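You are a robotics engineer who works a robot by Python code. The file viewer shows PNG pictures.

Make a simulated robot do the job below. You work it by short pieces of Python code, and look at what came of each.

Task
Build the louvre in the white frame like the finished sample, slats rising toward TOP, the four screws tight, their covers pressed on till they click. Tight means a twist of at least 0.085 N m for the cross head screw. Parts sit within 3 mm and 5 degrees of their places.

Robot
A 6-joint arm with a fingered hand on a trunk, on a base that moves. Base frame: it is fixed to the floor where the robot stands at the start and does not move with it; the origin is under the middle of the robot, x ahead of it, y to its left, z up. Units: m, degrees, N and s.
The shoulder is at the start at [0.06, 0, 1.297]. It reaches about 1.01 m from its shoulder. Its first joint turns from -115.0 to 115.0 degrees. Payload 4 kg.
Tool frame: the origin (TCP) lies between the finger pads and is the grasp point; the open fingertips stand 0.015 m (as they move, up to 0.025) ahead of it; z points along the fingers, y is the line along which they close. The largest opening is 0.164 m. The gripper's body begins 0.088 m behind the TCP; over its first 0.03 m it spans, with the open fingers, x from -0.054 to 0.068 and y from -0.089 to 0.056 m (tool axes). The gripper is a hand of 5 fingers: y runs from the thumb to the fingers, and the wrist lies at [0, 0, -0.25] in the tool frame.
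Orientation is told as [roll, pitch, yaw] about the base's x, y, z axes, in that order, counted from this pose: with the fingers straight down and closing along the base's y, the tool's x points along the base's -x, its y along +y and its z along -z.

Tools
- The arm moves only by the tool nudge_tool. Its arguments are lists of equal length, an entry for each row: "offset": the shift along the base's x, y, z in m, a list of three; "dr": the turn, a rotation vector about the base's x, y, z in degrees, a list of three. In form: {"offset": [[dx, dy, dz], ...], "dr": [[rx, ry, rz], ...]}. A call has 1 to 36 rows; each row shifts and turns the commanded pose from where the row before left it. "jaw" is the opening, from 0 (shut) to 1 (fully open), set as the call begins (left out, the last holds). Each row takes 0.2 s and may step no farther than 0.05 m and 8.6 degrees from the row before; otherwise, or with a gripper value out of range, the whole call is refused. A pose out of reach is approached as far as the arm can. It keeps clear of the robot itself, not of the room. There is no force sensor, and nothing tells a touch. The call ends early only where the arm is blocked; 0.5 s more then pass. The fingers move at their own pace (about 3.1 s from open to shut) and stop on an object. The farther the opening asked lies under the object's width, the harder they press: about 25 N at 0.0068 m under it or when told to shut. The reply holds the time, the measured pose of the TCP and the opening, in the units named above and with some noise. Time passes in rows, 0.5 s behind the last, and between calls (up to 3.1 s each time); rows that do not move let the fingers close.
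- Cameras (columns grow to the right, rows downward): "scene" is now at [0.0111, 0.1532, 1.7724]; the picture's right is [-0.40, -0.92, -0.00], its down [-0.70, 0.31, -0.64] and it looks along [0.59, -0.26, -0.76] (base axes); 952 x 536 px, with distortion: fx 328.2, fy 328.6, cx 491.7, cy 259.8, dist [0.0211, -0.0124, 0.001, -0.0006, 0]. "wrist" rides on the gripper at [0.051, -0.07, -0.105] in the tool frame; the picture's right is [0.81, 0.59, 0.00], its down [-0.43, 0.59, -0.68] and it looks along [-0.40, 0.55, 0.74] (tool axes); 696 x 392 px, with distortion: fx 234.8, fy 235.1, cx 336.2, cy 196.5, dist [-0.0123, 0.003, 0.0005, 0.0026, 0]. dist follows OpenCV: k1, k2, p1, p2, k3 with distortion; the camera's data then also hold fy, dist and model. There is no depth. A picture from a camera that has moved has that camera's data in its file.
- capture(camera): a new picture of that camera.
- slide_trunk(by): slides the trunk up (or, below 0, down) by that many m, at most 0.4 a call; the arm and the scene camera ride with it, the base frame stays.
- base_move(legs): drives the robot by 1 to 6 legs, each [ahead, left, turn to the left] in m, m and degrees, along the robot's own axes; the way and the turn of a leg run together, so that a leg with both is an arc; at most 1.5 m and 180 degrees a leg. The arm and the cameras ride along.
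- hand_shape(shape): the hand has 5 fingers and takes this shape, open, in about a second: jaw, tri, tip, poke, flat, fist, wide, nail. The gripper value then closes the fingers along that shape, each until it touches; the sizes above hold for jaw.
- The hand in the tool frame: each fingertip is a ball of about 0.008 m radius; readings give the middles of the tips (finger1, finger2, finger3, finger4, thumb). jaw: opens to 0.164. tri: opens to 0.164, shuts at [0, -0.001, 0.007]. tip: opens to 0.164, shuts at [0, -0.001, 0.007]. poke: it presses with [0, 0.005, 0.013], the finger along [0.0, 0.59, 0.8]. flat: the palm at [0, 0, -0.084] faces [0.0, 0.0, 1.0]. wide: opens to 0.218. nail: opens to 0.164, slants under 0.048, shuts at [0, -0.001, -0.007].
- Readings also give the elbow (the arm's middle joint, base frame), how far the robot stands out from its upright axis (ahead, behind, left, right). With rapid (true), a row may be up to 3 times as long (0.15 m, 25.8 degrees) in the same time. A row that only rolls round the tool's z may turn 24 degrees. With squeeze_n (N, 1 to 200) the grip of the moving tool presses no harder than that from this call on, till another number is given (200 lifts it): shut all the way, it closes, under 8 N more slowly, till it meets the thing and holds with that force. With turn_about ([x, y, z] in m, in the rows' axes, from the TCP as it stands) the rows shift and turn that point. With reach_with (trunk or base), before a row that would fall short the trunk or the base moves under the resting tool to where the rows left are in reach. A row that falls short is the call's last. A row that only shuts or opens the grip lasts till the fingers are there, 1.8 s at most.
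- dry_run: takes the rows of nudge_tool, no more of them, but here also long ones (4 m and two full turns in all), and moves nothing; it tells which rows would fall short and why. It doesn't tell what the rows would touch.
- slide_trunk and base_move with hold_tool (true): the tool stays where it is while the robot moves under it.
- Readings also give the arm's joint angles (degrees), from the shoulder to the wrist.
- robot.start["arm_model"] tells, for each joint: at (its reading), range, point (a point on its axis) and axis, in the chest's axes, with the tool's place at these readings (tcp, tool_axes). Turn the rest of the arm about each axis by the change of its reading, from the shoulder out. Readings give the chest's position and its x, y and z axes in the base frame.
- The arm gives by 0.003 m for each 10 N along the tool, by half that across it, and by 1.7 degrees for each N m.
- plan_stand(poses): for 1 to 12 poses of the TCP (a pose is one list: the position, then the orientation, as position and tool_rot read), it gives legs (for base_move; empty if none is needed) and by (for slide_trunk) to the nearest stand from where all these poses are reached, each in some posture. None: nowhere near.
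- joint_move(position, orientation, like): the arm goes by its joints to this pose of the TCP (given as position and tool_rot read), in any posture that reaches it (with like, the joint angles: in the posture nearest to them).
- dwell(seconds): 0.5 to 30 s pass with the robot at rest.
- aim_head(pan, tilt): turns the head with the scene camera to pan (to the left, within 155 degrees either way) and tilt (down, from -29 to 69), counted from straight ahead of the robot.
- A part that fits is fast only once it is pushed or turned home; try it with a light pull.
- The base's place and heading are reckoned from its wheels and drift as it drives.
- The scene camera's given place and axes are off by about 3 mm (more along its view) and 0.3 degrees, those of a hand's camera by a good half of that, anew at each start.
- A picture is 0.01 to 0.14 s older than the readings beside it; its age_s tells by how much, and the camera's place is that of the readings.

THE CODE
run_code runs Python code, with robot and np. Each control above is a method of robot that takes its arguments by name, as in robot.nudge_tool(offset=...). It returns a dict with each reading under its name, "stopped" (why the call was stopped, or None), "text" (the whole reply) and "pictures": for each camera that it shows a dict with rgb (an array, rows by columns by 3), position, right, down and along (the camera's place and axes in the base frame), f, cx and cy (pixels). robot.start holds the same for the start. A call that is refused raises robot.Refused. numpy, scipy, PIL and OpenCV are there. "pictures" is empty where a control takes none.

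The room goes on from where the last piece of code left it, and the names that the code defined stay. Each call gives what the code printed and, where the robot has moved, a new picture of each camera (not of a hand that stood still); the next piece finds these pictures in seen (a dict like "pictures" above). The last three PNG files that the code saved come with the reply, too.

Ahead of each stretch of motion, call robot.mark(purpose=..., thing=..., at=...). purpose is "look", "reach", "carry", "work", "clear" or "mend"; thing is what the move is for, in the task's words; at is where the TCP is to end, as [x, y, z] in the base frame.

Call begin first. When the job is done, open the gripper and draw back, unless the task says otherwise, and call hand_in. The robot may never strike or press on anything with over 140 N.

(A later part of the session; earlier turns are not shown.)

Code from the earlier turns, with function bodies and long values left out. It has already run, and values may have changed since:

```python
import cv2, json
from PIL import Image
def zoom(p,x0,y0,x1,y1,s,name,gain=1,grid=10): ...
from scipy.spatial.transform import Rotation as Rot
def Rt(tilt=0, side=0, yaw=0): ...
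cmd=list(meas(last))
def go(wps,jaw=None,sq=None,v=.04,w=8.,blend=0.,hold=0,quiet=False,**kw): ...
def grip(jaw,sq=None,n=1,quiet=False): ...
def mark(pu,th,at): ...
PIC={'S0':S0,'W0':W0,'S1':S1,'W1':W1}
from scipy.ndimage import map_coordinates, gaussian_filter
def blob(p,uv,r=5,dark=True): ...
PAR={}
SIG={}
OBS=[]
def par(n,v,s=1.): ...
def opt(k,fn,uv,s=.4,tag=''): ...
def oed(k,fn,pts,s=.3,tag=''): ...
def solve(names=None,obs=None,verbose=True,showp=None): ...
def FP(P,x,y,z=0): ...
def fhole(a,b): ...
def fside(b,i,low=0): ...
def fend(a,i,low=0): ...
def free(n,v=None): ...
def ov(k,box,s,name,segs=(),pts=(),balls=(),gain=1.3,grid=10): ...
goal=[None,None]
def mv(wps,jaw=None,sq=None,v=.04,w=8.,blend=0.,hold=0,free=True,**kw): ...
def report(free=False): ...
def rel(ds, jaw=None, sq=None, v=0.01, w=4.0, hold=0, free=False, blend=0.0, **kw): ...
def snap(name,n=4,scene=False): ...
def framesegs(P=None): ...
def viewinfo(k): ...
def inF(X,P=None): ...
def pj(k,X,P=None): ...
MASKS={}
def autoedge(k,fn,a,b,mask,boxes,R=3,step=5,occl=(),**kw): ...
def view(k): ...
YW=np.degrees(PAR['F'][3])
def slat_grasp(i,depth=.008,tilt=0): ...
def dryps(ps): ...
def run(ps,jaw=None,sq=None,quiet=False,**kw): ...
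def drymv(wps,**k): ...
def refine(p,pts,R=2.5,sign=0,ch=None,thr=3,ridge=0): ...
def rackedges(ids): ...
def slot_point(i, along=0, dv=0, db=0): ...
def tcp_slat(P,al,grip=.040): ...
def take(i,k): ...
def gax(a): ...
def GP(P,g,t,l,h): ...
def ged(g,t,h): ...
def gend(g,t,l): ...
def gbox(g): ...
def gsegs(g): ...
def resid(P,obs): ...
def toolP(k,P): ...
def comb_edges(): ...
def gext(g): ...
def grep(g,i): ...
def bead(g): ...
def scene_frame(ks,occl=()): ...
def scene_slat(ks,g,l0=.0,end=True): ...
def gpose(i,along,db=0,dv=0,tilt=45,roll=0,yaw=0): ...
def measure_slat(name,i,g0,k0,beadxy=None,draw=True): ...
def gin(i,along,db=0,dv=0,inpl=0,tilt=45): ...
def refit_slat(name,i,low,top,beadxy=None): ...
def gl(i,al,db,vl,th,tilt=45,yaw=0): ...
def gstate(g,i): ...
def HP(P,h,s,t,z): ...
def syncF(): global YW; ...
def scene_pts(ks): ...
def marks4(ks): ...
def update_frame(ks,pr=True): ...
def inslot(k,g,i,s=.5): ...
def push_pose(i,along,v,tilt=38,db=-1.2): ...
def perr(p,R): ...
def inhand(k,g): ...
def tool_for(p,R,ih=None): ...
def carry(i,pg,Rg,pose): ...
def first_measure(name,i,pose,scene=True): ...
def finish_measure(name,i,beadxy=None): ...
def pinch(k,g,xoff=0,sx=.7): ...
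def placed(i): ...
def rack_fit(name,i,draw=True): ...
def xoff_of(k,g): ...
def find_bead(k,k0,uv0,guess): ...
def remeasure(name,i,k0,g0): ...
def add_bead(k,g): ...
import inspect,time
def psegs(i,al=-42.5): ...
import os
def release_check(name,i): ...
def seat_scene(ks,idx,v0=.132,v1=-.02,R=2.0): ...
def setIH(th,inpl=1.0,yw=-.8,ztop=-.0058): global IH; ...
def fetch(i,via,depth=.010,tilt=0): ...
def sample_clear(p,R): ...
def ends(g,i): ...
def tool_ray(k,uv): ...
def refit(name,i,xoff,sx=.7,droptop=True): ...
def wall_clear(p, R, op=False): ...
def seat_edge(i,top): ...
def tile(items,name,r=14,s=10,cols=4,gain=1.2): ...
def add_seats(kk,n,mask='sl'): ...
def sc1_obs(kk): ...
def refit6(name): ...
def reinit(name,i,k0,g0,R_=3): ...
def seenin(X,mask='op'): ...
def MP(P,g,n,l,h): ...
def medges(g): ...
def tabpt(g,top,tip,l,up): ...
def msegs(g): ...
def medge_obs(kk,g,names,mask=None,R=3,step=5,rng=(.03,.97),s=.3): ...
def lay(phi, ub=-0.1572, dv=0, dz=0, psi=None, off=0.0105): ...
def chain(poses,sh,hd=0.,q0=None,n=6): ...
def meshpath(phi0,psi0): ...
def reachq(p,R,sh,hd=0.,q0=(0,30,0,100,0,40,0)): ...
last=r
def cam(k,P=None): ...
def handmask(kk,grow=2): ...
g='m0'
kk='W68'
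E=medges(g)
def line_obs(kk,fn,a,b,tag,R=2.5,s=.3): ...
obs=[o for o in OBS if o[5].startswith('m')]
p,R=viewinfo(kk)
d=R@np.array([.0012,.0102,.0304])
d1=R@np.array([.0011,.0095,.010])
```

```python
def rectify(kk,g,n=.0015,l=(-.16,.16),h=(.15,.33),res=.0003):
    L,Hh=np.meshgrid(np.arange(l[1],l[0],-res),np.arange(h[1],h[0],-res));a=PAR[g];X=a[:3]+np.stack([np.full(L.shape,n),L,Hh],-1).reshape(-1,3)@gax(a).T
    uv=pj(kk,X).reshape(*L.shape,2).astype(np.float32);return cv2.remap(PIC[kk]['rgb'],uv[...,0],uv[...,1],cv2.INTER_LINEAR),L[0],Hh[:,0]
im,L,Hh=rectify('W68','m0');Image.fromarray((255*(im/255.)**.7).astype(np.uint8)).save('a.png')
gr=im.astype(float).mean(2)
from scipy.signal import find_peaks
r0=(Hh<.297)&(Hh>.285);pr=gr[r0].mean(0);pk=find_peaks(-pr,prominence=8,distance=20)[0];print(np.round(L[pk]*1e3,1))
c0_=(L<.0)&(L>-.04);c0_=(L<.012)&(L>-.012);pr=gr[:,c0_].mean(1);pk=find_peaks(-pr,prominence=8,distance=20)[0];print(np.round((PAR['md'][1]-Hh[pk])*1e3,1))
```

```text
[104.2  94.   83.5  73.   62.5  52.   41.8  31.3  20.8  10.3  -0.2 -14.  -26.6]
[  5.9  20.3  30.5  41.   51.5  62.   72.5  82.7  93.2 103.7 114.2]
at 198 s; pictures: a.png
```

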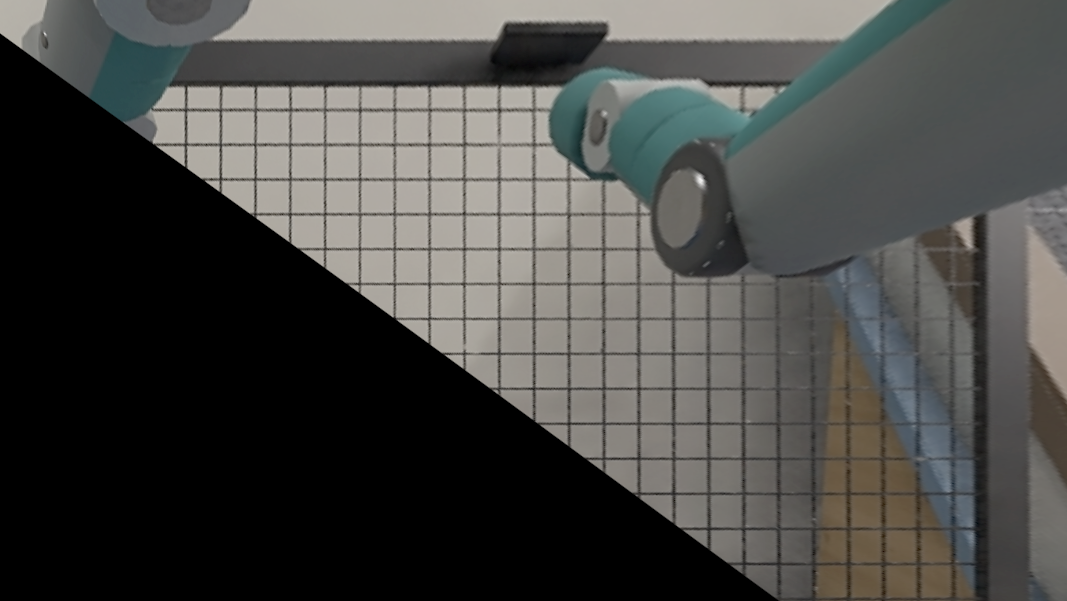

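```python
PAR['md'][:]=[.1468,.3138,.012,.003,.0138,.018,.006,.003];SIG['md']=(PAR['md'].copy(),np.array([.0002,.0003,.0005,.0003,.0005,.0005,.0005,.0003]))
par('mw',[.0015,0.,0.],[.001,.0005,.0005])
def wire(g,vert,j):
    def f(P):
        d=P['md'];w=P['mw']
        if vert: return tuple(MP(P,g,w[0],j*d[0]/14+w[1],h) for h in(.014,d[1]-.014))
        return tuple(MP(P,g,w[0],l,d[1]-j*d[1]/30+w[2]) for l in(-.132,.132))
    return f
def dark_pts(kk,uv,R=2.5,con=10):
    gI=PIC[kk].setdefault('_g',PIC[kk]['rgb'].astype(float).mean(2));t=uv[1]-uv[0];t/=np.linalg.norm(t);n=np.array([-t[1],t[0]]);s=np.arange(-R-1.5,R+1.51,.25)
    xy=uv.mean(0)+s[:,None,None]*n+np.linspace(-1.5,1.5,4)[None,:,None]*t;pr=map_coordinates(gI,[xy[...,1],xy[...,0]],order=1).mean(1);i=pr.argmin()
    if i<6 or i>len(s)-7 or min(pr[i-6],pr[i+6])-pr[i]<con: return None
    w=np.clip(min(pr[i-6],pr[i+6])-pr[i-5:i+6],0,None);return uv.mean(0)+n*(w@s[i-5:i+6])/w.sum()
def wire_obs(kk,g,mask,R=2.5,con=10):
    OBS[:]=[o for o in OBS if not(o[1]==kk and o[5]=='mwire')];d=PAR['md'];o_,Rc=cam(kk);tot=0
    for vert,js in((1,range(-12,13,2)),(0,range(2,20,2))):
        for j in js:
            Q=[]
            for m in(range(2,28) if vert else range(-12,12)):
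                X=[MP(PAR,g,.0015,j*d[0]/14,d[1]-(m+e)*d[1]/30) if vert else MP(PAR,g,.0015,(m+e)*d[0]/14,d[1]-j*d[1]/30) for e in(.4,.6)]
                c=(X[0]-o_)@Rc
                if c[2]<.03 or abs(c[0])>1.6*c[2] or abs(c[1])>.9*c[2]: continue
                uv=pj(kk,np.array(X));x,y=uv.mean(0)
                if not(6<x<689 and 6<y<385) or mask[int(y),int(x)]: continue
                q=dark_pts(kk,uv,R,con)
                if q is not None: Q.append(q)
            if len(Q)>=2: oed(kk,wire(g,vert,j),np.array(Q),.35,'mwire');tot+=len(Q)
    return tot
mm=np.zeros((392,696),np.uint8)
cv2.fillPoly(mm,[np.array([(140,392),(143,215),(190,160),(200,135),(235,108),(275,118),(348,122),(352,165),(440,165),(450,100),(470,60),(470,0),(612,0),(602,125),(545,305),(545,392)],np.int32)],1);MASKS['mesh']=mm>0
def mesh_fit(kk,g,names,bars=('Tof','Tib','Rof','Rib'),Rs=(3,2),con=10):
    for R_ in Rs:
        n=wire_obs(kk,g,MASKS['mesh'],R_,con);OBS[:]=[o for o in OBS if not(o[1]==kk and o[5][:2] in('mT','mR'))]
        medge_obs(kk,g,bars,MASKS['mesh'],R=R_);obs=[o for o in OBS if o[1]==kk and o[5][0]=='m'];solve(names,obs,verbose=False)
    rs=resid(PAR,obs);print(kk,'wire pts',n,'rms %.2f'%np.sqrt(np.mean(np.concatenate([r for r,o in zip(rs,obs) if o[5]=='mwire'])**2)),[(o[5],round(r.mean(),1)) for r,o in zip(rs,obs) if o[5]!='mwire'])
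def intool(kk,g):
    p,R=viewinfo(kk);Q=R.T@gax(PAR[g]);M0=np.array([[0,1,0],[0,0,1],[1,0,0.]])
    print('tab root in tool',np.round(R.T@(tabpt(g,1,0,0,0)(PAR)-p)*1e3,1),'rot (pitch,yaw,roll about x,y,z)',np.round(Rot.from_matrix(Q@M0.T).as_rotvec(degrees=True),2))
for nm,kk in(('m68','W68'),('m69','W69')):
    a=PAR['m0'].copy();a[2]+=.3173-.3138-(.0012 if nm=='m69' else 0);par(nm,a,[.02,.02,.02,.1,.1,.1])
    OBS[:]=[o for o in OBS if not(o[1]==kk and o[5][0]=='m')]
    mesh_fit(kk,nm,[nm]);intool(kk,nm)
obs=[o for o in OBS if o[1] in('W68','W69')];solve(['m68','m69','mw','md'],obs);intool('W68','m68');intool('W69','m69')
```

```text
W68 wire pts 147 rms 0.19 [('mTof', np.float64(0.2)), ('mTib', np.float64(1.4)), ('mRof', np.float64(0.4)), ('mRib', np.float64(-0.8))]
tab root in tool [ 0.8 10.7 47.9] rot (pitch,yaw,roll about x,y,z) [-2.67  0.25  0.13]
W69 wire pts 119 rms 0.21 [('mTof', np.float64(0.2)), ('mTib', np.float64(1.7)), ('mRof', np.float64(0.5)), ('mRib', np.float64(-0.9))]
tab root in tool [-0.6  0.2 16.5] rot (pitch,yaw,roll about x,y,z) [-2.51  0.23  0.15]
m68 [216.1 391.2 853.    1.3   0.6  -4.9] +- [0.6 0.5 0.3 0.7 2.1 1.6]
m69 [215.4 391.9 851.7   0.6   4.9  -4.9] +- [0.6 0.4 0.3 0.6 1.8 1.2]
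mw [1.6 0.1 0.6] +- [0.3 0.4 0.2]
md [146.6 314.   12.6   3.4  13.8  18.    6.    3. ] +- [0.2 0.3 0.2 0.2 0.5 0.5 0.5 0.3]

tab root in tool [ 0.9 10.2 47.1] rot (pitch,yaw,roll about x,y,z) [-2.96  0.15  0.1 ]
tab root in tool [-0.6 -0.3 15.8] rot (pitch,yaw,roll about x,y,z) [-2.8   0.17  0.13]
at 198 s; pictures: none, as the robot has not moved
```

```python
grip(0,sq=25,quiet=True);print(last['fingertips'])
mark('carry','mesh screen',lay(90)[0])
rel([(np.array([0,0,.03]),None)],v=.01)
snap('70',n=6,scene=True);view('W70');print(last['fingertips'])
def mesh_follow(nm,kk,nm0,k0):
    p0,R0=viewinfo(k0);p1,R1=viewinfo(kk);Q=R1@R0.T;e=Rot.from_matrix(Q@gax(PAR[nm0])).as_euler('ZXY');par(nm,np.r_[p1+Q@(PAR[nm0][:3]-p0),e[1],e[2],e[0]],[.05,.05,.05,.3,.3,.3])
mesh_follow('m70','W70','m69','W69');mesh_fit('W70','m70',['m70'],Rs=(4,2));intool('W70','m70')
ov('W70',(0,0,696,260),2,'a.png',segs=msegs('m70'),grid=20)
```

```text
[[0.1076, -0.035, -0.0058], [0.0064, 0.007, 0.0069], [-0.0045, 0.0068, 0.0088], [-0.1101, -0.0359, -0.0086], [0.0008, -0.0093, 0.0059]]
t 200.8 p [0.1987 0.3922 1.1946] off mm [ 0.1  0.1 -1.7] deg [-0.23  0.17 -0.09] w 0.0006 stop None
[[0.0957, -0.0312, 0.0023], [0.0042, 0.0053, 0.0071], [-0.0053, 0.0063, 0.0067], [-0.0976, -0.0327, 0.0012], [0.0001, -0.0072, 0.0052]]
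no W70 Tof
no W70 Tib
W70 wire pts 114 rms 0.11 [('mTof', np.float64(0.0)), ('mTib', np.float64(0.0)), ('mRof', np.float64(0.2)), ('mRib', np.float64(-0.1))]
tab root in tool [-1.9 -1.9 18.6] rot (pitch,yaw,roll about x,y,z) [-2.12  0.05  0.18]
at 201 s; pictures: scene, wrist, a.png
```

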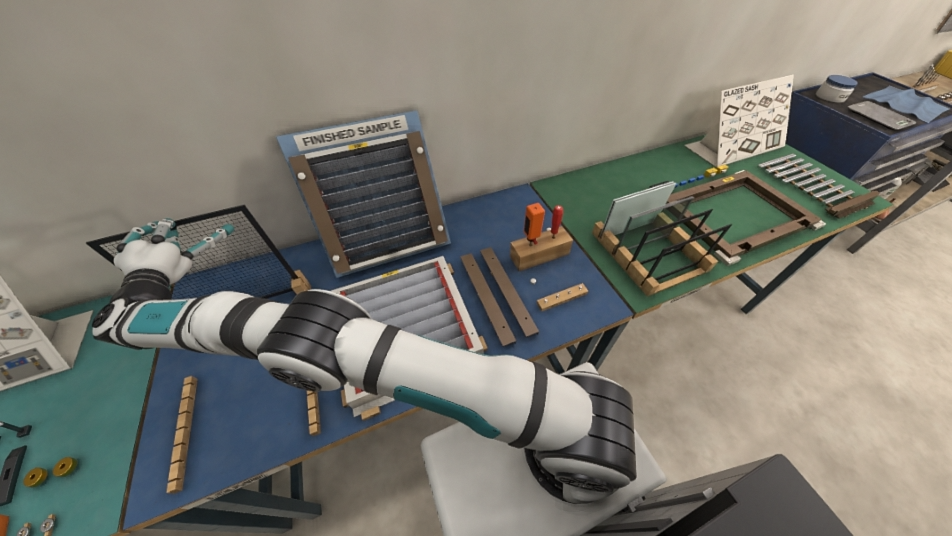

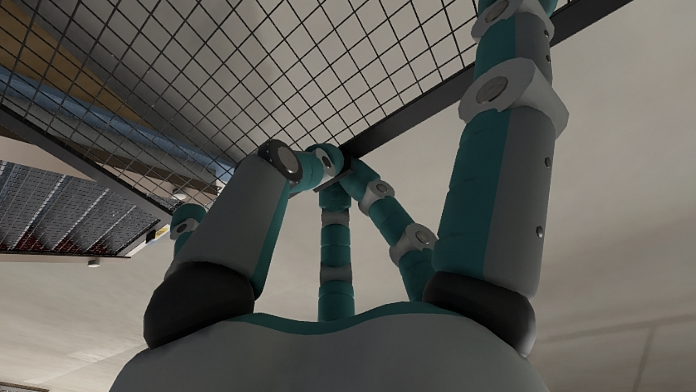

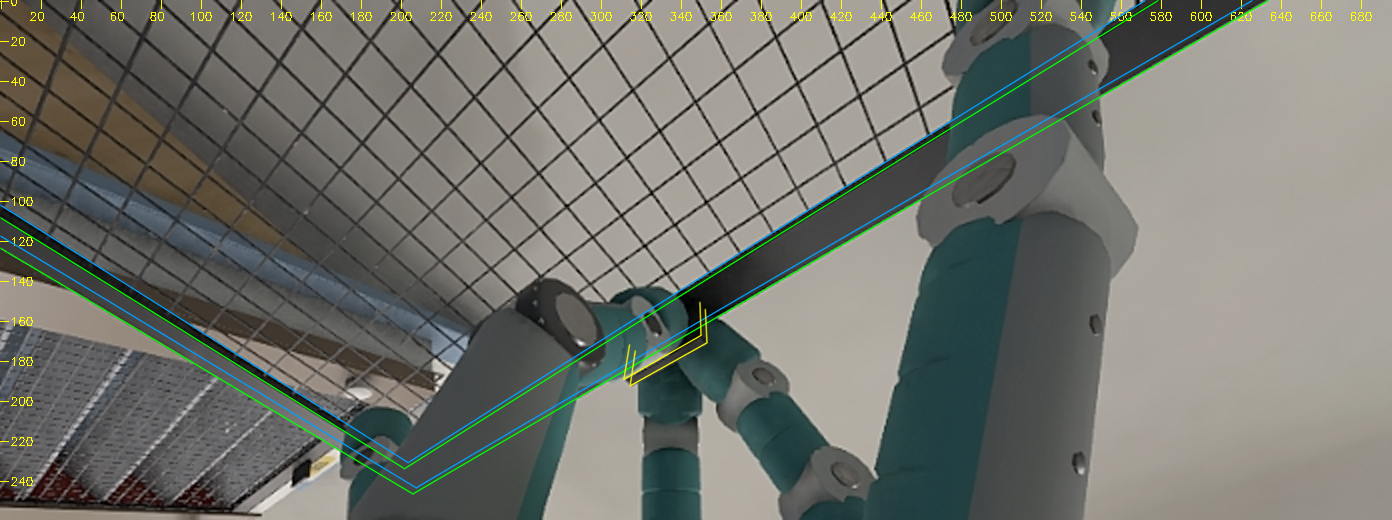

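```python
rel([(np.array([0,0,.058]),None)],v=.016)
snap('71',n=4,scene=True);view('W71');print(last['fingertips'])
mesh_follow('m71','W71','m70','W70');mesh_fit('W71','m71',['m71'],Rs=(4,3,2));intool('W71','m71');print(PAR['m71'])
ov('W71',(0,0,696,260),2,'a.png',segs=msegs('m71'),grid=20)
```

```text
t 202.4 p [0.1985 0.3908 1.2526] off mm [-0.  -1.3 -1.7] deg [-0.21  0.14 -0.18] w 0.0007 stop None
[[0.0937, -0.0314, 0.0028], [0.0042, 0.0053, 0.0071], [-0.0053, 0.0063, 0.0067], [-0.0885, -0.0297, 0.0055], [0.0001, -0.0072, 0.0052]]
W71 wire pts 47 rms 0.89 [('mTof', np.float64(-0.2)), ('mTib', np.float64(-0.0)), ('mRof', np.float64(0.7)), ('mRib', np.float64(-0.7))]
tab root in tool [-2.7 -3.3 20.8] rot (pitch,yaw,roll about x,y,z) [ 0.29  2.29 -0.11]
[ 0.2008  0.3863  0.9407 -0.0033  0.0599  0.0314]
at 202 s; pictures: scene, wrist, a.png
```

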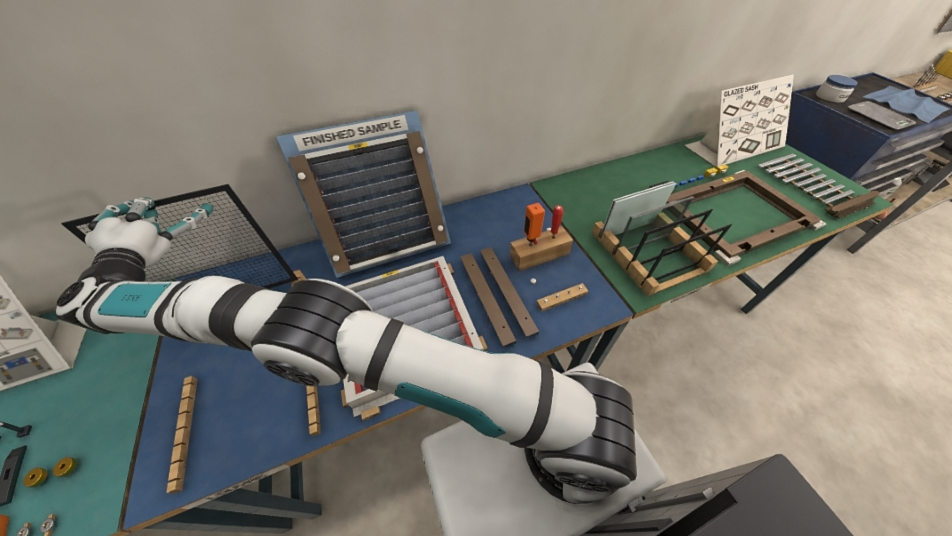

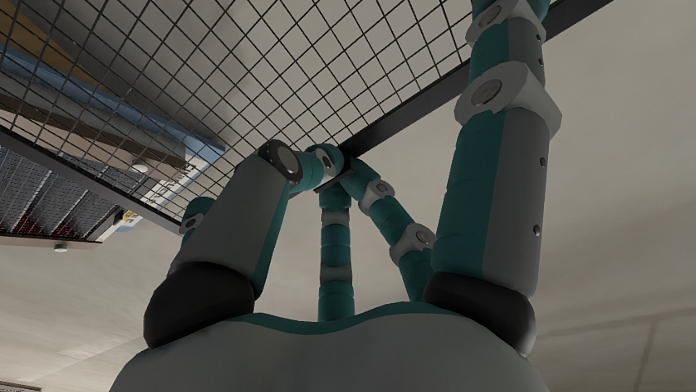

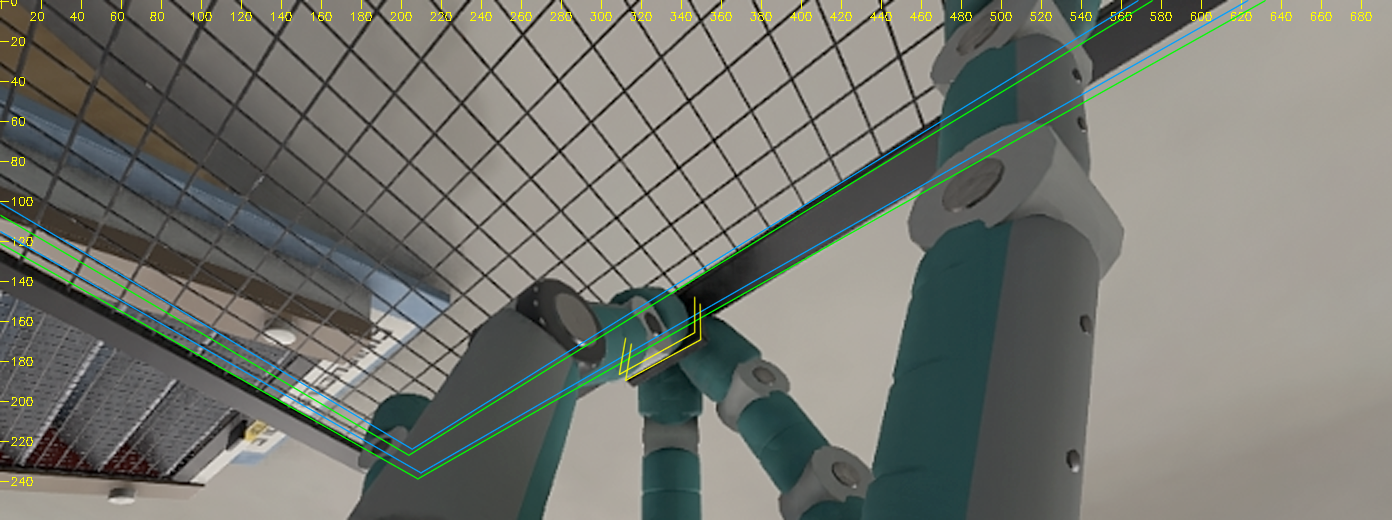

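```python
M0=np.array([[0,1,0],[0,0,1],[1,0,0.]])
def mesh_from_tool(kk,root,rv):
    p,R=viewinfo(kk);Q=R@Rot.from_rotvec(rv,degrees=True).as_matrix()@M0;d=PAR['md'];o=p+R@root-Q[:,2]*(d[1]-d[6]);return o,Q
def mesh_search(nm,kk,root0,prange,yr=6,rr=3):
    gI=PIC[kk]['rgb'].astype(np.float32).mean(2);bh=cv2.morphologyEx(gI,cv2.MORPH_BLACKHAT,np.ones((5,5),np.uint8));bh=np.minimum(bh,40);bh=cv2.GaussianBlur(bh,(0,0),1.1)-cv2.GaussianBlur(bh,(0,0),5);bh[MASKS['mesh']]=0
    d=PAR['md'];pts=[]
    for j in range(-12,12): 
        for m in range(2,20):
            pts+=[(.0016,j*d[0]/14,d[1]-(m+.5)*d[1]/30+.0006),(.0016,(j+.5)*d[0]/14,d[1]-m*d[1]/30+.0006)]
    pts=np.array(pts);o_,Rc=cam(kk);piv=np.array([0,0,.0062])
    def sc(x):
        Qr=Rot.from_rotvec(x[:3],degrees=True).as_matrix();root=piv+Qr@(root0-piv)+x[3:]*1e-3;o,Q=mesh_from_tool(kk,root,x[:3]);X=o+pts@Q.T;c=(X-o_)@Rc
        ok=(c[:,2]>.03)&(np.abs(c[:,0])<1.5*c[:,2])&(np.abs(c[:,1])<.85*c[:,2]);uv=pj(kk,X[ok]);return -map_coordinates(bh,[uv[:,1],uv[:,0]],order=1).sum()/100
    from scipy.optimize import minimize
    C=sorted((sc(np.array([a,b,c,0,0,0.])),a,b,c) for a in np.arange(prange[0],prange[1]+.1,1.) for b in np.arange(-yr,yr+.1,1.) for c in np.arange(-rr,rr+.1,.75))[:6]
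    res=sorted([minimize(sc,np.array([a,b,c,0,0,0.]),method='Powell',options=dict(xtol=.02,ftol=1e-4),bounds=[(a-2,a+2),(b-2,b+2),(c-1.5,c+1.5),(-2.5,2.5),(-2.5,2.5),(-3,3)]) for s_,a,b,c in C],key=lambda r:r.fun)
    print([(round(r.fun,1),np.round(r.x,1)) for r in res[:3]]);x=res[0].x;Qr=Rot.from_rotvec(x[:3],degrees=True).as_matrix()
    o,Q=mesh_from_tool(kk,piv+Qr@(root0-piv)+x[3:]*1e-3,x[:3]);e=Rot.from_matrix(Q).as_euler('ZXY');par(nm,np.r_[o,e[1],e[2],e[0]],[.05,.05,.05,.3,.3,.3])
t0=time.time();mesh_search('m71','W71',np.array([-.0018,-.0013,.0186]),(-4,10));print(time.time()-t0)
mesh_fit('W71','m71',['m71'],Rs=(2,1.5));intool('W71','m71');print(PAR['m71'])
ov('W71',(0,0,696,260),2,'a.png',segs=msegs('m71'),grid=20)
```

```text
[(np.float32(-31.6), array([ 1.3, -0.7, -0.9, -0. , -0.9,  0.1])), (np.float32(-31.6), array([ 1.3, -0.7, -0.9, -0. , -0.9,  0.1])), (np.float32(-31.6), array([ 1.3, -0.7, -0.9,  0. , -0.9,  0.1]))]
6.041662216186523
W71 wire pts 100 rms 0.15 [('mTof', np.float64(0.0)), ('mTib', np.float64(-0.0)), ('mRof', np.float64(0.2)), ('mRib', np.float64(-0.0))]
tab root in tool [-2.  -2.4 18.4] rot (pitch,yaw,roll about x,y,z) [ 1.16 -0.84 -0.9 ]
[ 0.1937  0.3829  0.9421 -0.0203  0.0748 -0.0223]
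at 202 s; pictures: a.png
```

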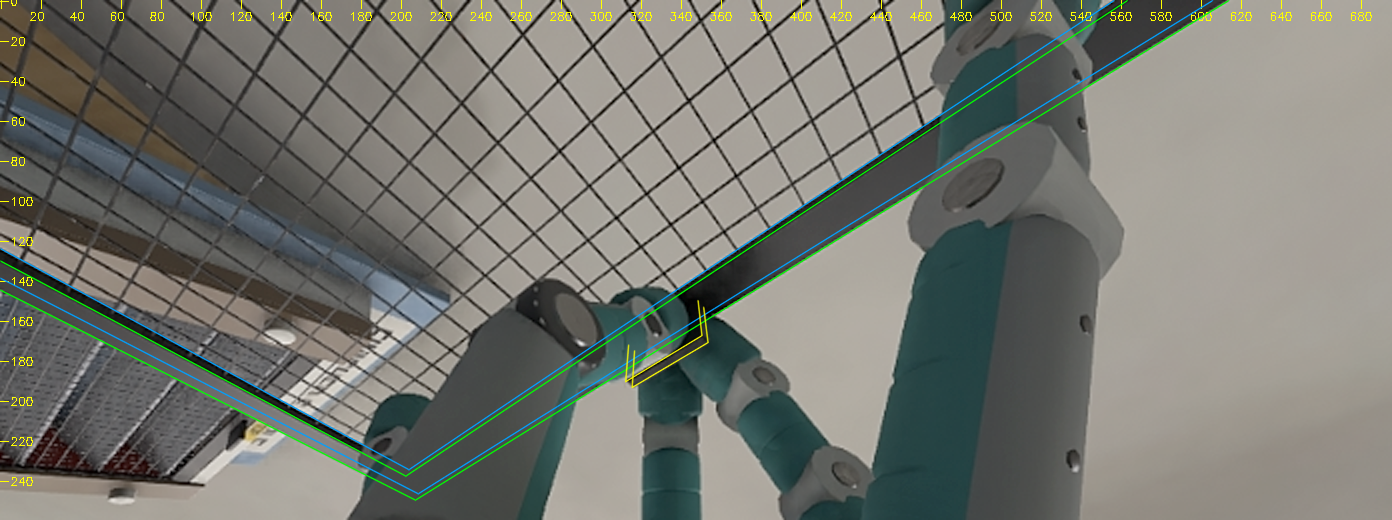

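```python
mv([((.17,.385,1.255),Rt(-84,0,YW)),((.07,.20,1.245),Rt(-68,0,YW))],v=[.018,.028],w=3,blend=.8,hold=1)
snap('72',n=4,scene=True);view('W72');print(last['fingertips'])
mesh_search('m72','W72',np.array([-.0018,-.002,.0186]),(-18,3),yr=4,rr=2.25)
mesh_fit('W72','m72',['m72'],Rs=(2,1.5));intool('W72','m72');print(PAR['m72'][:3],np.degrees(PAR['m72'][3:]))
ov('W72',(0,0,696,260),2,'a.png',segs=msegs('m72'),grid=20)
```

```text
t 205.3 p [0.0694 0.1976 1.245 ] off mm [-0.6 -2.4 -0. ] deg [-0.17  0.04 -0.16] w 0.0006 stop None
[[0.094, -0.0298, 0.003], [0.0059, 0.0045, 0.0072], [-0.0064, 0.0055, 0.0054], [-0.0885, -0.0297, 0.0055], [-0.0003, -0.0087, 0.0072]]
[(np.float32(-26.0), array([-7.3, -1.3, -1. ,  0.2, -1.3, -0.1])), (np.float32(-26.0), array([-7.1, -1.3, -1. ,  0.1, -1.2,  0.3])), (np.float32(-25.7), array([-6.9, -1.3, -0.9, -0. , -1.1,  0.6]))]
W72 wire pts 121 rms 0.23 [('mTof', np.float64(-0.0)), ('mTib', np.float64(0.0)), ('mRof', np.float64(0.0)), ('mRib', np.float64(-0.0))]
tab root in tool [-1.9 -1.7 18.6] rot (pitch,yaw,roll about x,y,z) [-7.35 -1.3  -1.01]
[0.0078 0.1893 0.9385] [-1.5355 14.6697 -1.3109]
at 205 s; pictures: scene, wrist, a.png
```

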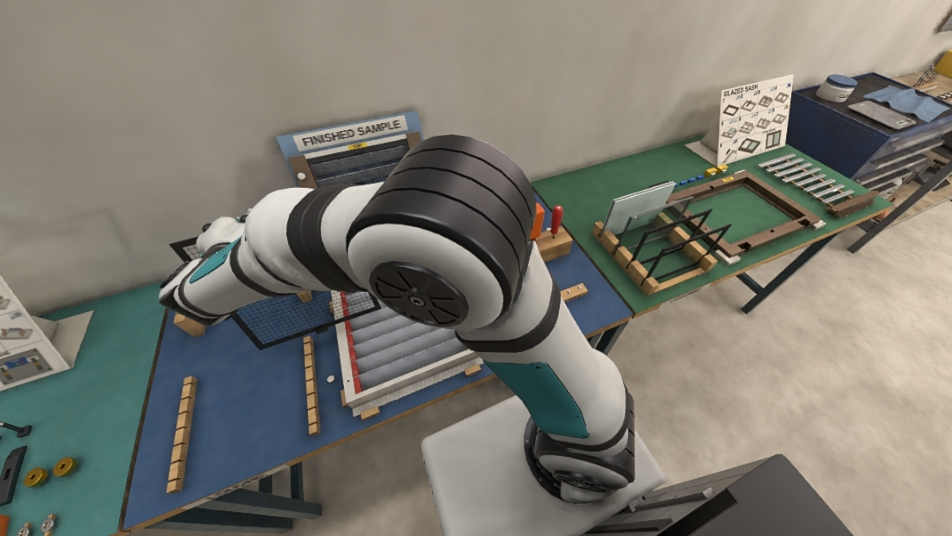

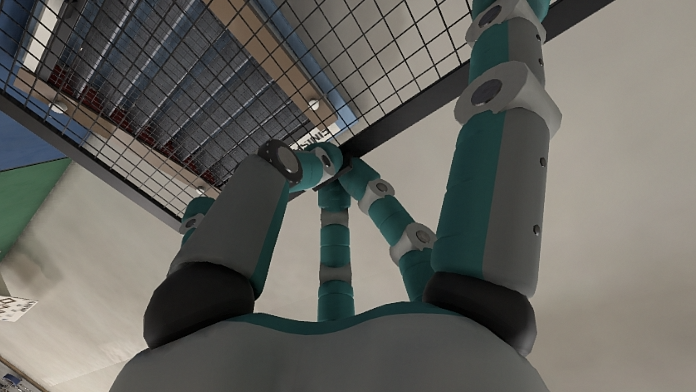

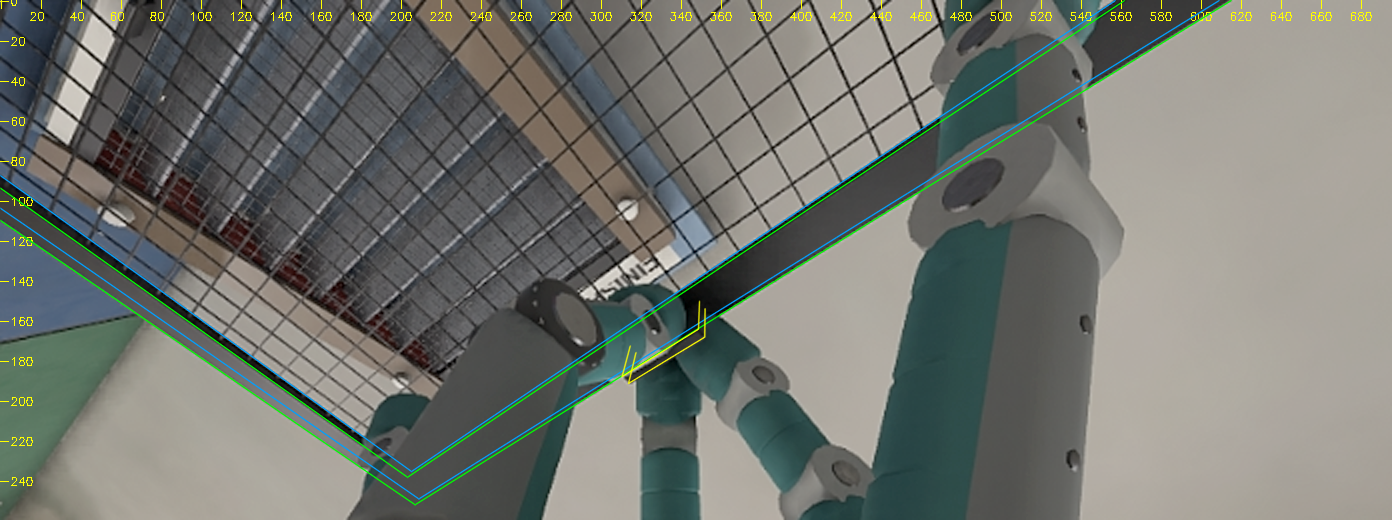

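```python
def mpose(phi,ub,dz=0,dv=0,roll=0,yaw=0):
    # lower back edge at frame u=ub, dz over the comb tops
    a=np.r_[0,0,0,np.radians([roll,phi,YW+yaw])];Q=gax(a);return FP(PAR,ub,dv,-.0047+dz)-Q[:,0]*PAR['md'][3],Q
def mtool(pose,kk,nm,dpitch=0):
    # tool pose for a mesh pose, with the in-hand pitch changed by dpitch about the pinch
    p,R=viewinfo(kk);Qr=Rot.from_rotvec([dpitch,0,0],degrees=True).as_matrix();piv=np.array([0,-.001,.0062])
    a=piv+Qr@(R.T@(PAR[nm][:3]-p)-piv);Q=Qr@R.T@gax(PAR[nm]);Rt_=pose[1]@Q.T;return pose[0]-Rt_@a,Rt_
def mrep(nm):
    d=PAR['md'];print(nm,'lower back corners L',np.round(inF(MP(PAR,nm,d[3],d[0],0))*1e3,1),'R',np.round(inF(MP(PAR,nm,d[3],-d[0],0))*1e3,1),'upper L',np.round(inF(MP(PAR,nm,d[3],d[0],d[1]))*1e3,1),'R',np.round(inF(MP(PAR,nm,d[3],-d[0],d[1]))*1e3,1),'roll,phi,yaw',np.round(np.degrees(PAR[nm][3:])-[0,0,YW],2))
tp=mtool(mpose(20.5,-.130,.017),'W72','m72',-5);print(tp[0],Rot.from_matrix(tp[1]@Rt(-90,0,YW).T).as_rotvec(degrees=True))
wp=[(tp[0]+[.02,.03,.018],Rot.from_rotvec([0,-2,0],degrees=True).as_matrix()@tp[1]),tp]
drymv(wp,v=[.024,.012],w=2,blend=.8)
mv(wp,v=[.024,.012],w=2,blend=.8,hold=3)
snap('73',n=6,scene=True);view('W73');print(last['fingertips'],last['joint angles'])
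mesh_search('m73','W73',np.array([-.0018,-.0025,.0186]),(-18,-7),yr=4,rr=2.25)
mesh_fit('W73','m73',['m73'],Rs=(2,1.5));intool('W73','m73');mrep('m73')
ov('W73',(0,0,696,260),2,'a.png',segs=msegs('m73')+framesegs(),grid=20)
ov('S73',(290,300,490,430),6,'b.png',segs=msegs('m73'),grid=10)
```

```text
[-0.0519  0.0027  1.2076] [ 1.3277 32.8437  1.1653]
rows 13 maxerr 0.0 min [-51. -13. 105. -92.  33. 116.] max [-41.  20. 143. -89.  47. 120.] step [1. 4. 4. 1. 2. 1.] end [-41. -13. 143. -90.  33. 116.]
every row is in reach
t 209.0 p [-0.0524  0.0029  1.2071] off mm [-0.5  0.2 -0.5] deg [-0.5 -0.   0. ] w 0.0005 stop None
[[0.094, -0.0298, 0.003], [0.0059, 0.0045, 0.0072], [-0.0057, 0.0032, 0.0054], [-0.0885, -0.0297, 0.0055], [0.0003, -0.0096, 0.0073]] [-41.7, -12.9, 0.0, 142.7, -88.8, 33.4, 115.0]
[(np.float32(-27.2), array([-9.6, -2.2, -0.6,  0.2, -1.9,  0. ])), (np.float32(-27.1), array([-9.6, -2.3, -0.5,  0.2, -1.8,  0.2])), (np.float32(-27.0), array([-9.3, -2. , -0.6,  0.1, -1.7,  0.4]))]
W73 wire pts 124 rms 0.11 [('mTof', np.float64(0.2)), ('mTib', np.float64(-0.0)), ('mRof', np.float64(0.1)), ('mRib', np.float64(-0.1))]
tab root in tool [-2.1 -2.3 18.6] rot (pitch,yaw,roll about x,y,z) [-9.63 -2.13 -0.58]
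m73 lower back corners L [-142.9  145.5   14.3] R [-147.1 -147.6   17.2] upper L [-19.  146.5 302.9] R [ -23.3 -146.6  305.7] roll,phi,yaw [-0.55 23.22 -0.84]
at 209 s; pictures: scene, wrist, a.png, b.png
```

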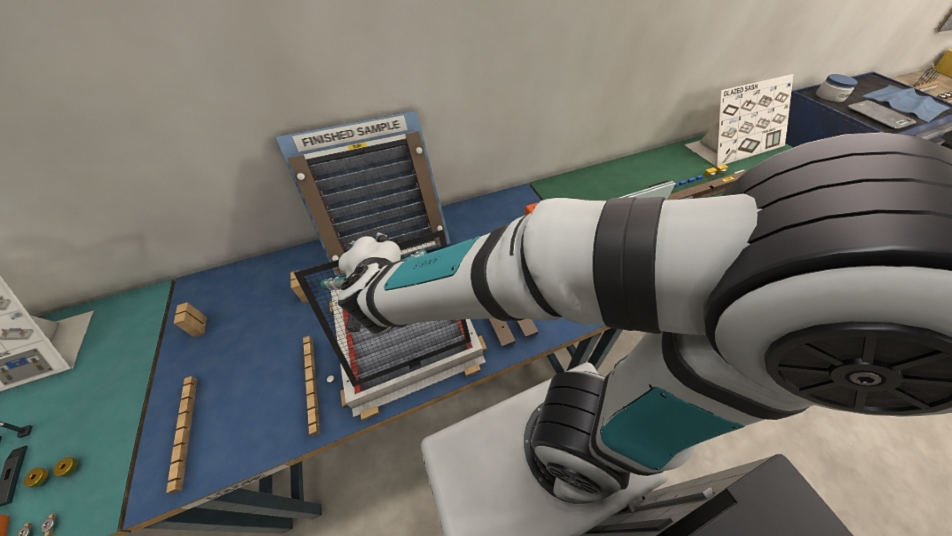

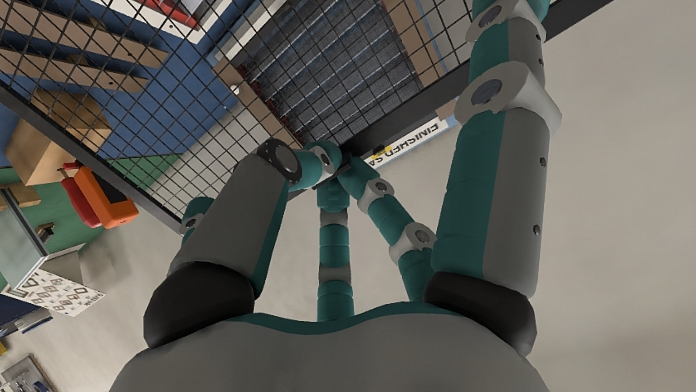

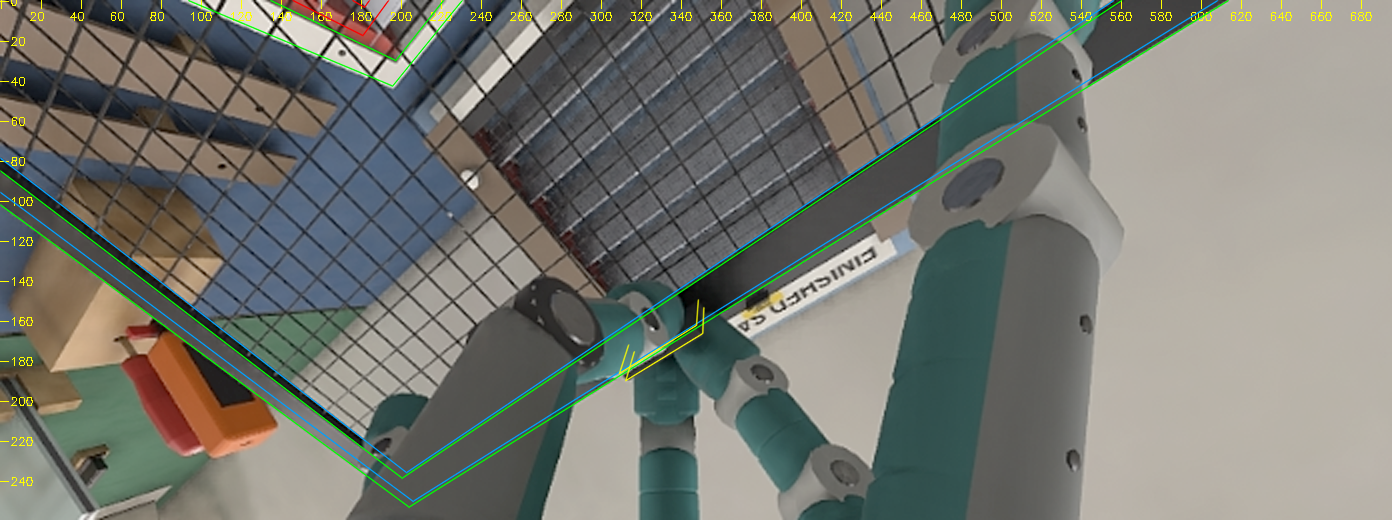

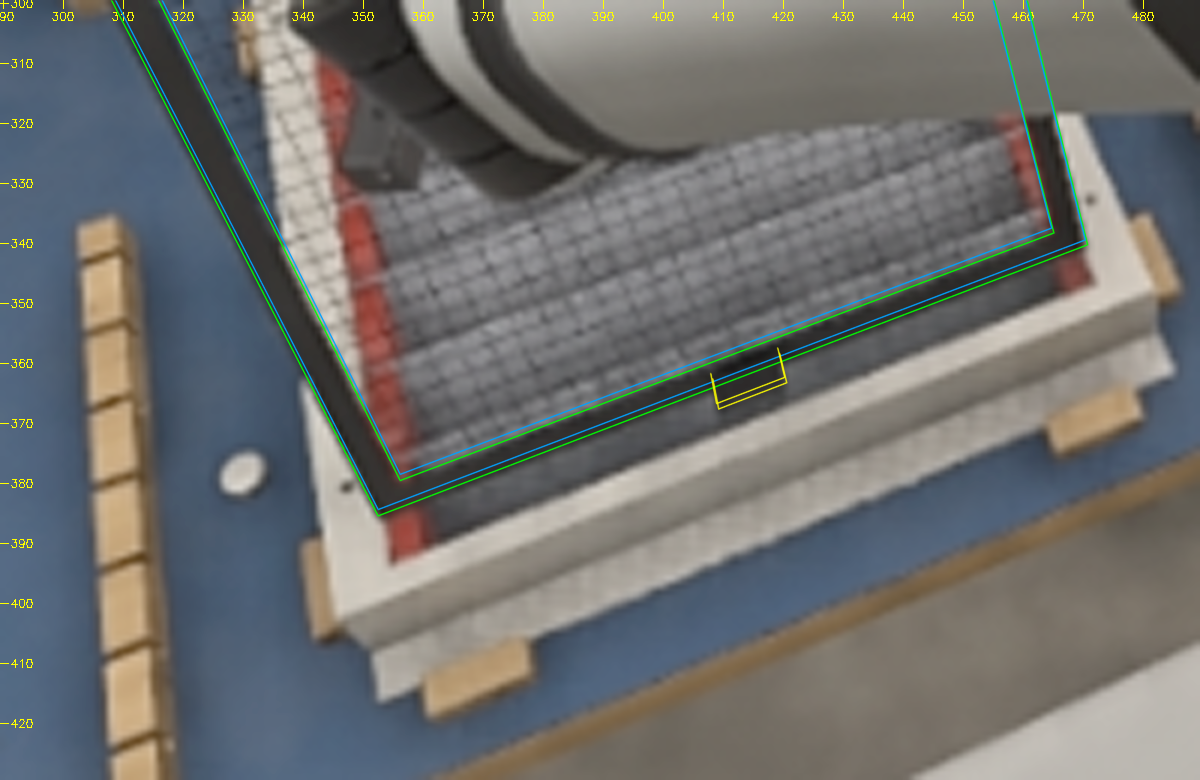

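```python
def scene_near(ks):
    view(ks);SIG['v'+ks]=(np.zeros(6),np.r_[[.001]*3,np.radians([.08]*3)]);OBS[:]=[o for o in OBS if not(o[1]==ks and o[5][0]!='m')];d=PAR['Fd']
    for ab in((-1,1),(-1,-1)):
        uv=pj(ks,fhole(*ab)(PAR))[0];b=np.array(blob(PIC[ks],uv,2))
        if np.linalg.norm(b-uv)<1.2: opt(ks,fhole(*ab),b,.15,'hole')
    for fn,a,b in[(fside(1,1),FP(PAR,-.165,d[1]),FP(PAR,-.09,d[1])),(fside(-1,1),FP(PAR,-.165,-d[1]),FP(PAR,-.09,-d[1])),(fend(-1,2),FP(PAR,-d[2],-.13),FP(PAR,-d[2],.13))]:
        q=autoedge(ks,fn,a,b,None,[],1.5,step=3)
        if len(q)>3: oed(ks,fn,q,.2,'fr')
def mesh_joint(name,Lr=(.02,.9),Rr=(.02,.2),wr=True):
    kk,ks,nm='W'+name,'S'+name,'m'+name
    scene_near(ks);solve(['v'+ks],[o for o in OBS if o[1]==ks and o[5][0]!='m'],verbose=False)
    for it in range(2):
        OBS[:]=[o for o in OBS if not(o[1]==ks and o[5][0]=='m')]
        medge_obs(ks,nm,[('Lof',Lr),('Lib',Lr),('Rof',Rr),('Rif',Rr),('Bof',(.02,.42)),('Bof',(.58,.98)),('Bib',(.02,.98))],R=1.5,step=2.5,s=.25)
        obs=[o for o in OBS if o[1] in(kk,ks)];solve(['v'+kk,'v'+ks,nm],obs,verbose=it==1,showp=[nm,'v'+kk])
    print([(o[5],round(r.mean(),2)) for r,o in zip(resid(PAR,obs),obs) if o[1]==ks]);mrep(nm);intool(kk,nm)
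    p,R=viewinfo(kk);print('tool vs cmd',np.round((p-PIC[kk]['cmd'][0])*1e3,1))
kk='W73'
for nm_,uv in(('s1f',(129.5,53.3)),('s2f',(110.5,82.5))): opt(kk,free(nm_),blob(PIC[kk],uv,3),.4,'@'+nm_)
opt(kk,fhole(1,-1),blob(PIC[kk],(170.8,25.8),3),.4,'@h')
mesh_joint('73')
ov('S73',(335,362,375,402),15,'a.png',segs=msegs('m73')+framesegs()[0:4]+framesegs()[8:12],grid=5);ov('S73',(445,318,485,358),15,'b.png',segs=msegs('m73')+framesegs()[0:4]+framesegs()[8:12],grid=5)
Image.fromarray(np.hstack([np.array(Image.open(f)) for f in('a.png','b.png')])).save('a.png');os.remove('b.png')
```

```text
vW73 [-0.1 -0.7 -0.2  1.8 -0.7  0.3] +- [0.5 0.8 0.5 1.6 1.  1.6]
m73 [-159.8    1.3  911.2   -8.9  406.1  -18.4] +- [0.4 0.3 0.7 1.5 2.3 1.3]

[('hole', np.float64(-0.05)), ('hole', np.float64(-0.05)), ('fr', np.float64(-0.09)), ('fr', np.float64(-0.1)), ('fr', np.float64(-0.08)), ('mLof', np.float64(0.08)), ('mLib', np.float64(-0.17)), ('mRof', np.float64(0.05)), ('mRif', np.float64(0.11)), ('mBof', np.float64(-0.12)), ('mBof', np.float64(-0.17)), ('mBib', np.float64(0.16))]
m73 lower back corners L [-143.3  146.1   13.6] R [-147.5 -147.    16.3] upper L [-19.2 146.9 302.1] R [ -23.4 -146.2  304.7] roll,phi,yaw [-0.51 23.27 -0.82]
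tab root in tool [-2.1 -2.3 18.6] rot (pitch,yaw,roll about x,y,z) [-9.68 -2.14 -0.59]
tool vs cmd [-0.   0.6 -0.7]
at 209 s; pictures: a.png
```

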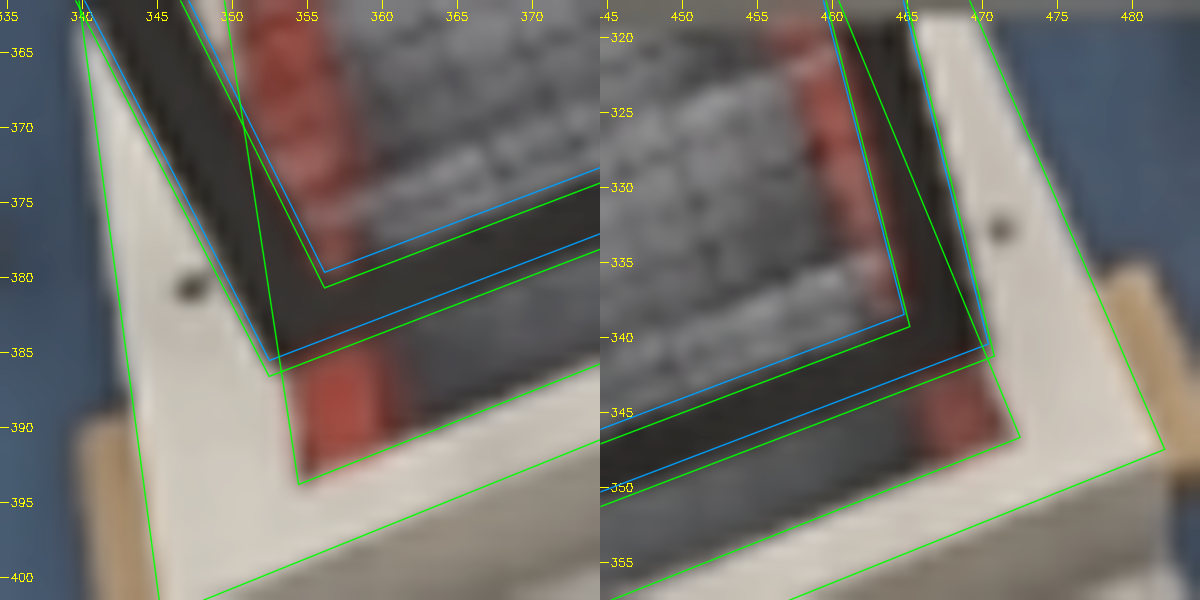

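```python
def mgo(kk,nm,targets,**kw):
    # targets: (mesh pose, in-hand pitch change); commanded relative to the measured view
    p,R=viewinfo(kk);cp,cR=PIC[kk]['cmd'];W=[]
    for pose,dp in targets:
        a,A=mtool(pose,kk,nm,dp);W.append((cp+(a-p),A@R.T@cR))
    go(W,quiet=True,**kw);goal[0],goal[1]=a,A;return report()
def mesh_meas(name,prev,pr=None,**kw):
    snap(name,n=6,scene=True);kk='W'+name;view(kk);PAR['v'+kk]=PAR['vW'+prev].copy();p,R=viewinfo('W'+prev);nm0='m'+prev
    root=R.T@(tabpt(nm0,1,0,0,0)(PAR)-p);rv=Rot.from_matrix(R.T@gax(PAR[nm0])@M0.T).as_rotvec(degrees=True);piv=np.array([0,0,.0062]);root0=piv+Rot.from_rotvec(-rv,degrees=True).apply(root-piv)
    pr=pr or (-3,3);mesh_search('m'+name,kk,root0,(rv[0]+pr[0],rv[0]+pr[1]),yr=4,rr=2.25);mesh_fit(kk,'m'+name,['m'+name],Rs=(2,1.5));mesh_joint(name,**kw)
def corners(name):
    ks,nm='S'+name,'m'+name;ims=[]
    for l in(1,-1):
        x,y=pj(ks,MP(PAR,nm,0,l*PAR['md'][0],0))[0].astype(int);ov(ks,(x-20,y-22,x+20,y+18),15,'a.png',segs=msegs(nm)+framesegs()[8:12],grid=5);ims.append(np.array(Image.open('a.png')))
    Image.fromarray(np.hstack(ims)).save('a.png')
mgo('W73','m73',[(mpose(23.2,-.144,.007),0)],v=.004,w=.5,hold=2)
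mesh_meas('74','73');corners('74')
```

```text
t 211.6 p [-0.0519  0.0012  1.1948] off mm [-0.4 -1.4  1. ] deg [ 0.08 -0.07 -0.01] w 0.0005 stop None
[(np.float32(-26.4), array([-9. , -2.2, -0.7, -0. ,  0.3,  0.3])), (np.float32(-26.4), array([-9. , -2.3, -0.7,  0. ,  0.2,  0.2])), (np.float32(-26.4), array([-9. , -2.2, -0.7, -0. ,  0.2,  0.2]))]
W74 wire pts 119 rms 0.15 [('mTof', np.float64(0.2)), ('mTib', np.float64(-0.0)), ('mRof', np.float64(0.1)), ('mRib', np.float64(-0.0))]
vW74 [ 0.5 -0.8  0.8 -0.1  0.7  0.7] +- [0.5 0.9 0.6 1.9 1.7 1.8]
m74 [-160.     0.6  900.3   -0.9  413.8   -5.4] +- [0.5 0.3 0.9 1.7 2.4 1.9]

[('hole', np.float64(-0.01)), ('hole', np.float64(-0.04)), ('fr', np.float64(-0.11)), ('fr', np.float64(-0.02)), ('fr', np.float64(-0.07)), ('mLof', np.float64(0.15)), ('mLib', np.float64(-0.1)), ('mRof', np.float64(-0.05)), ('mRif', np.float64(-0.04)), ('mBof', np.float64(-0.02)), ('mBof', np.float64(-0.12)), ('mBib', np.float64(0.14))]
m74 lower back corners L [-145.4  145.5    3.9] R [-145.8 -147.6    4.2] upper L [-19.1 145.7 291.4] R [ -19.5 -147.5  291.7] roll,phi,yaw [-0.05 23.71 -0.07]
tab root in tool [-2.2 -2.2 18.8] rot (pitch,yaw,roll about x,y,z) [-9.06 -2.3  -0.67]
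tool vs cmd [ 0.7 -0.3  0. ]
at 212 s; pictures: scene, wrist, a.png
```

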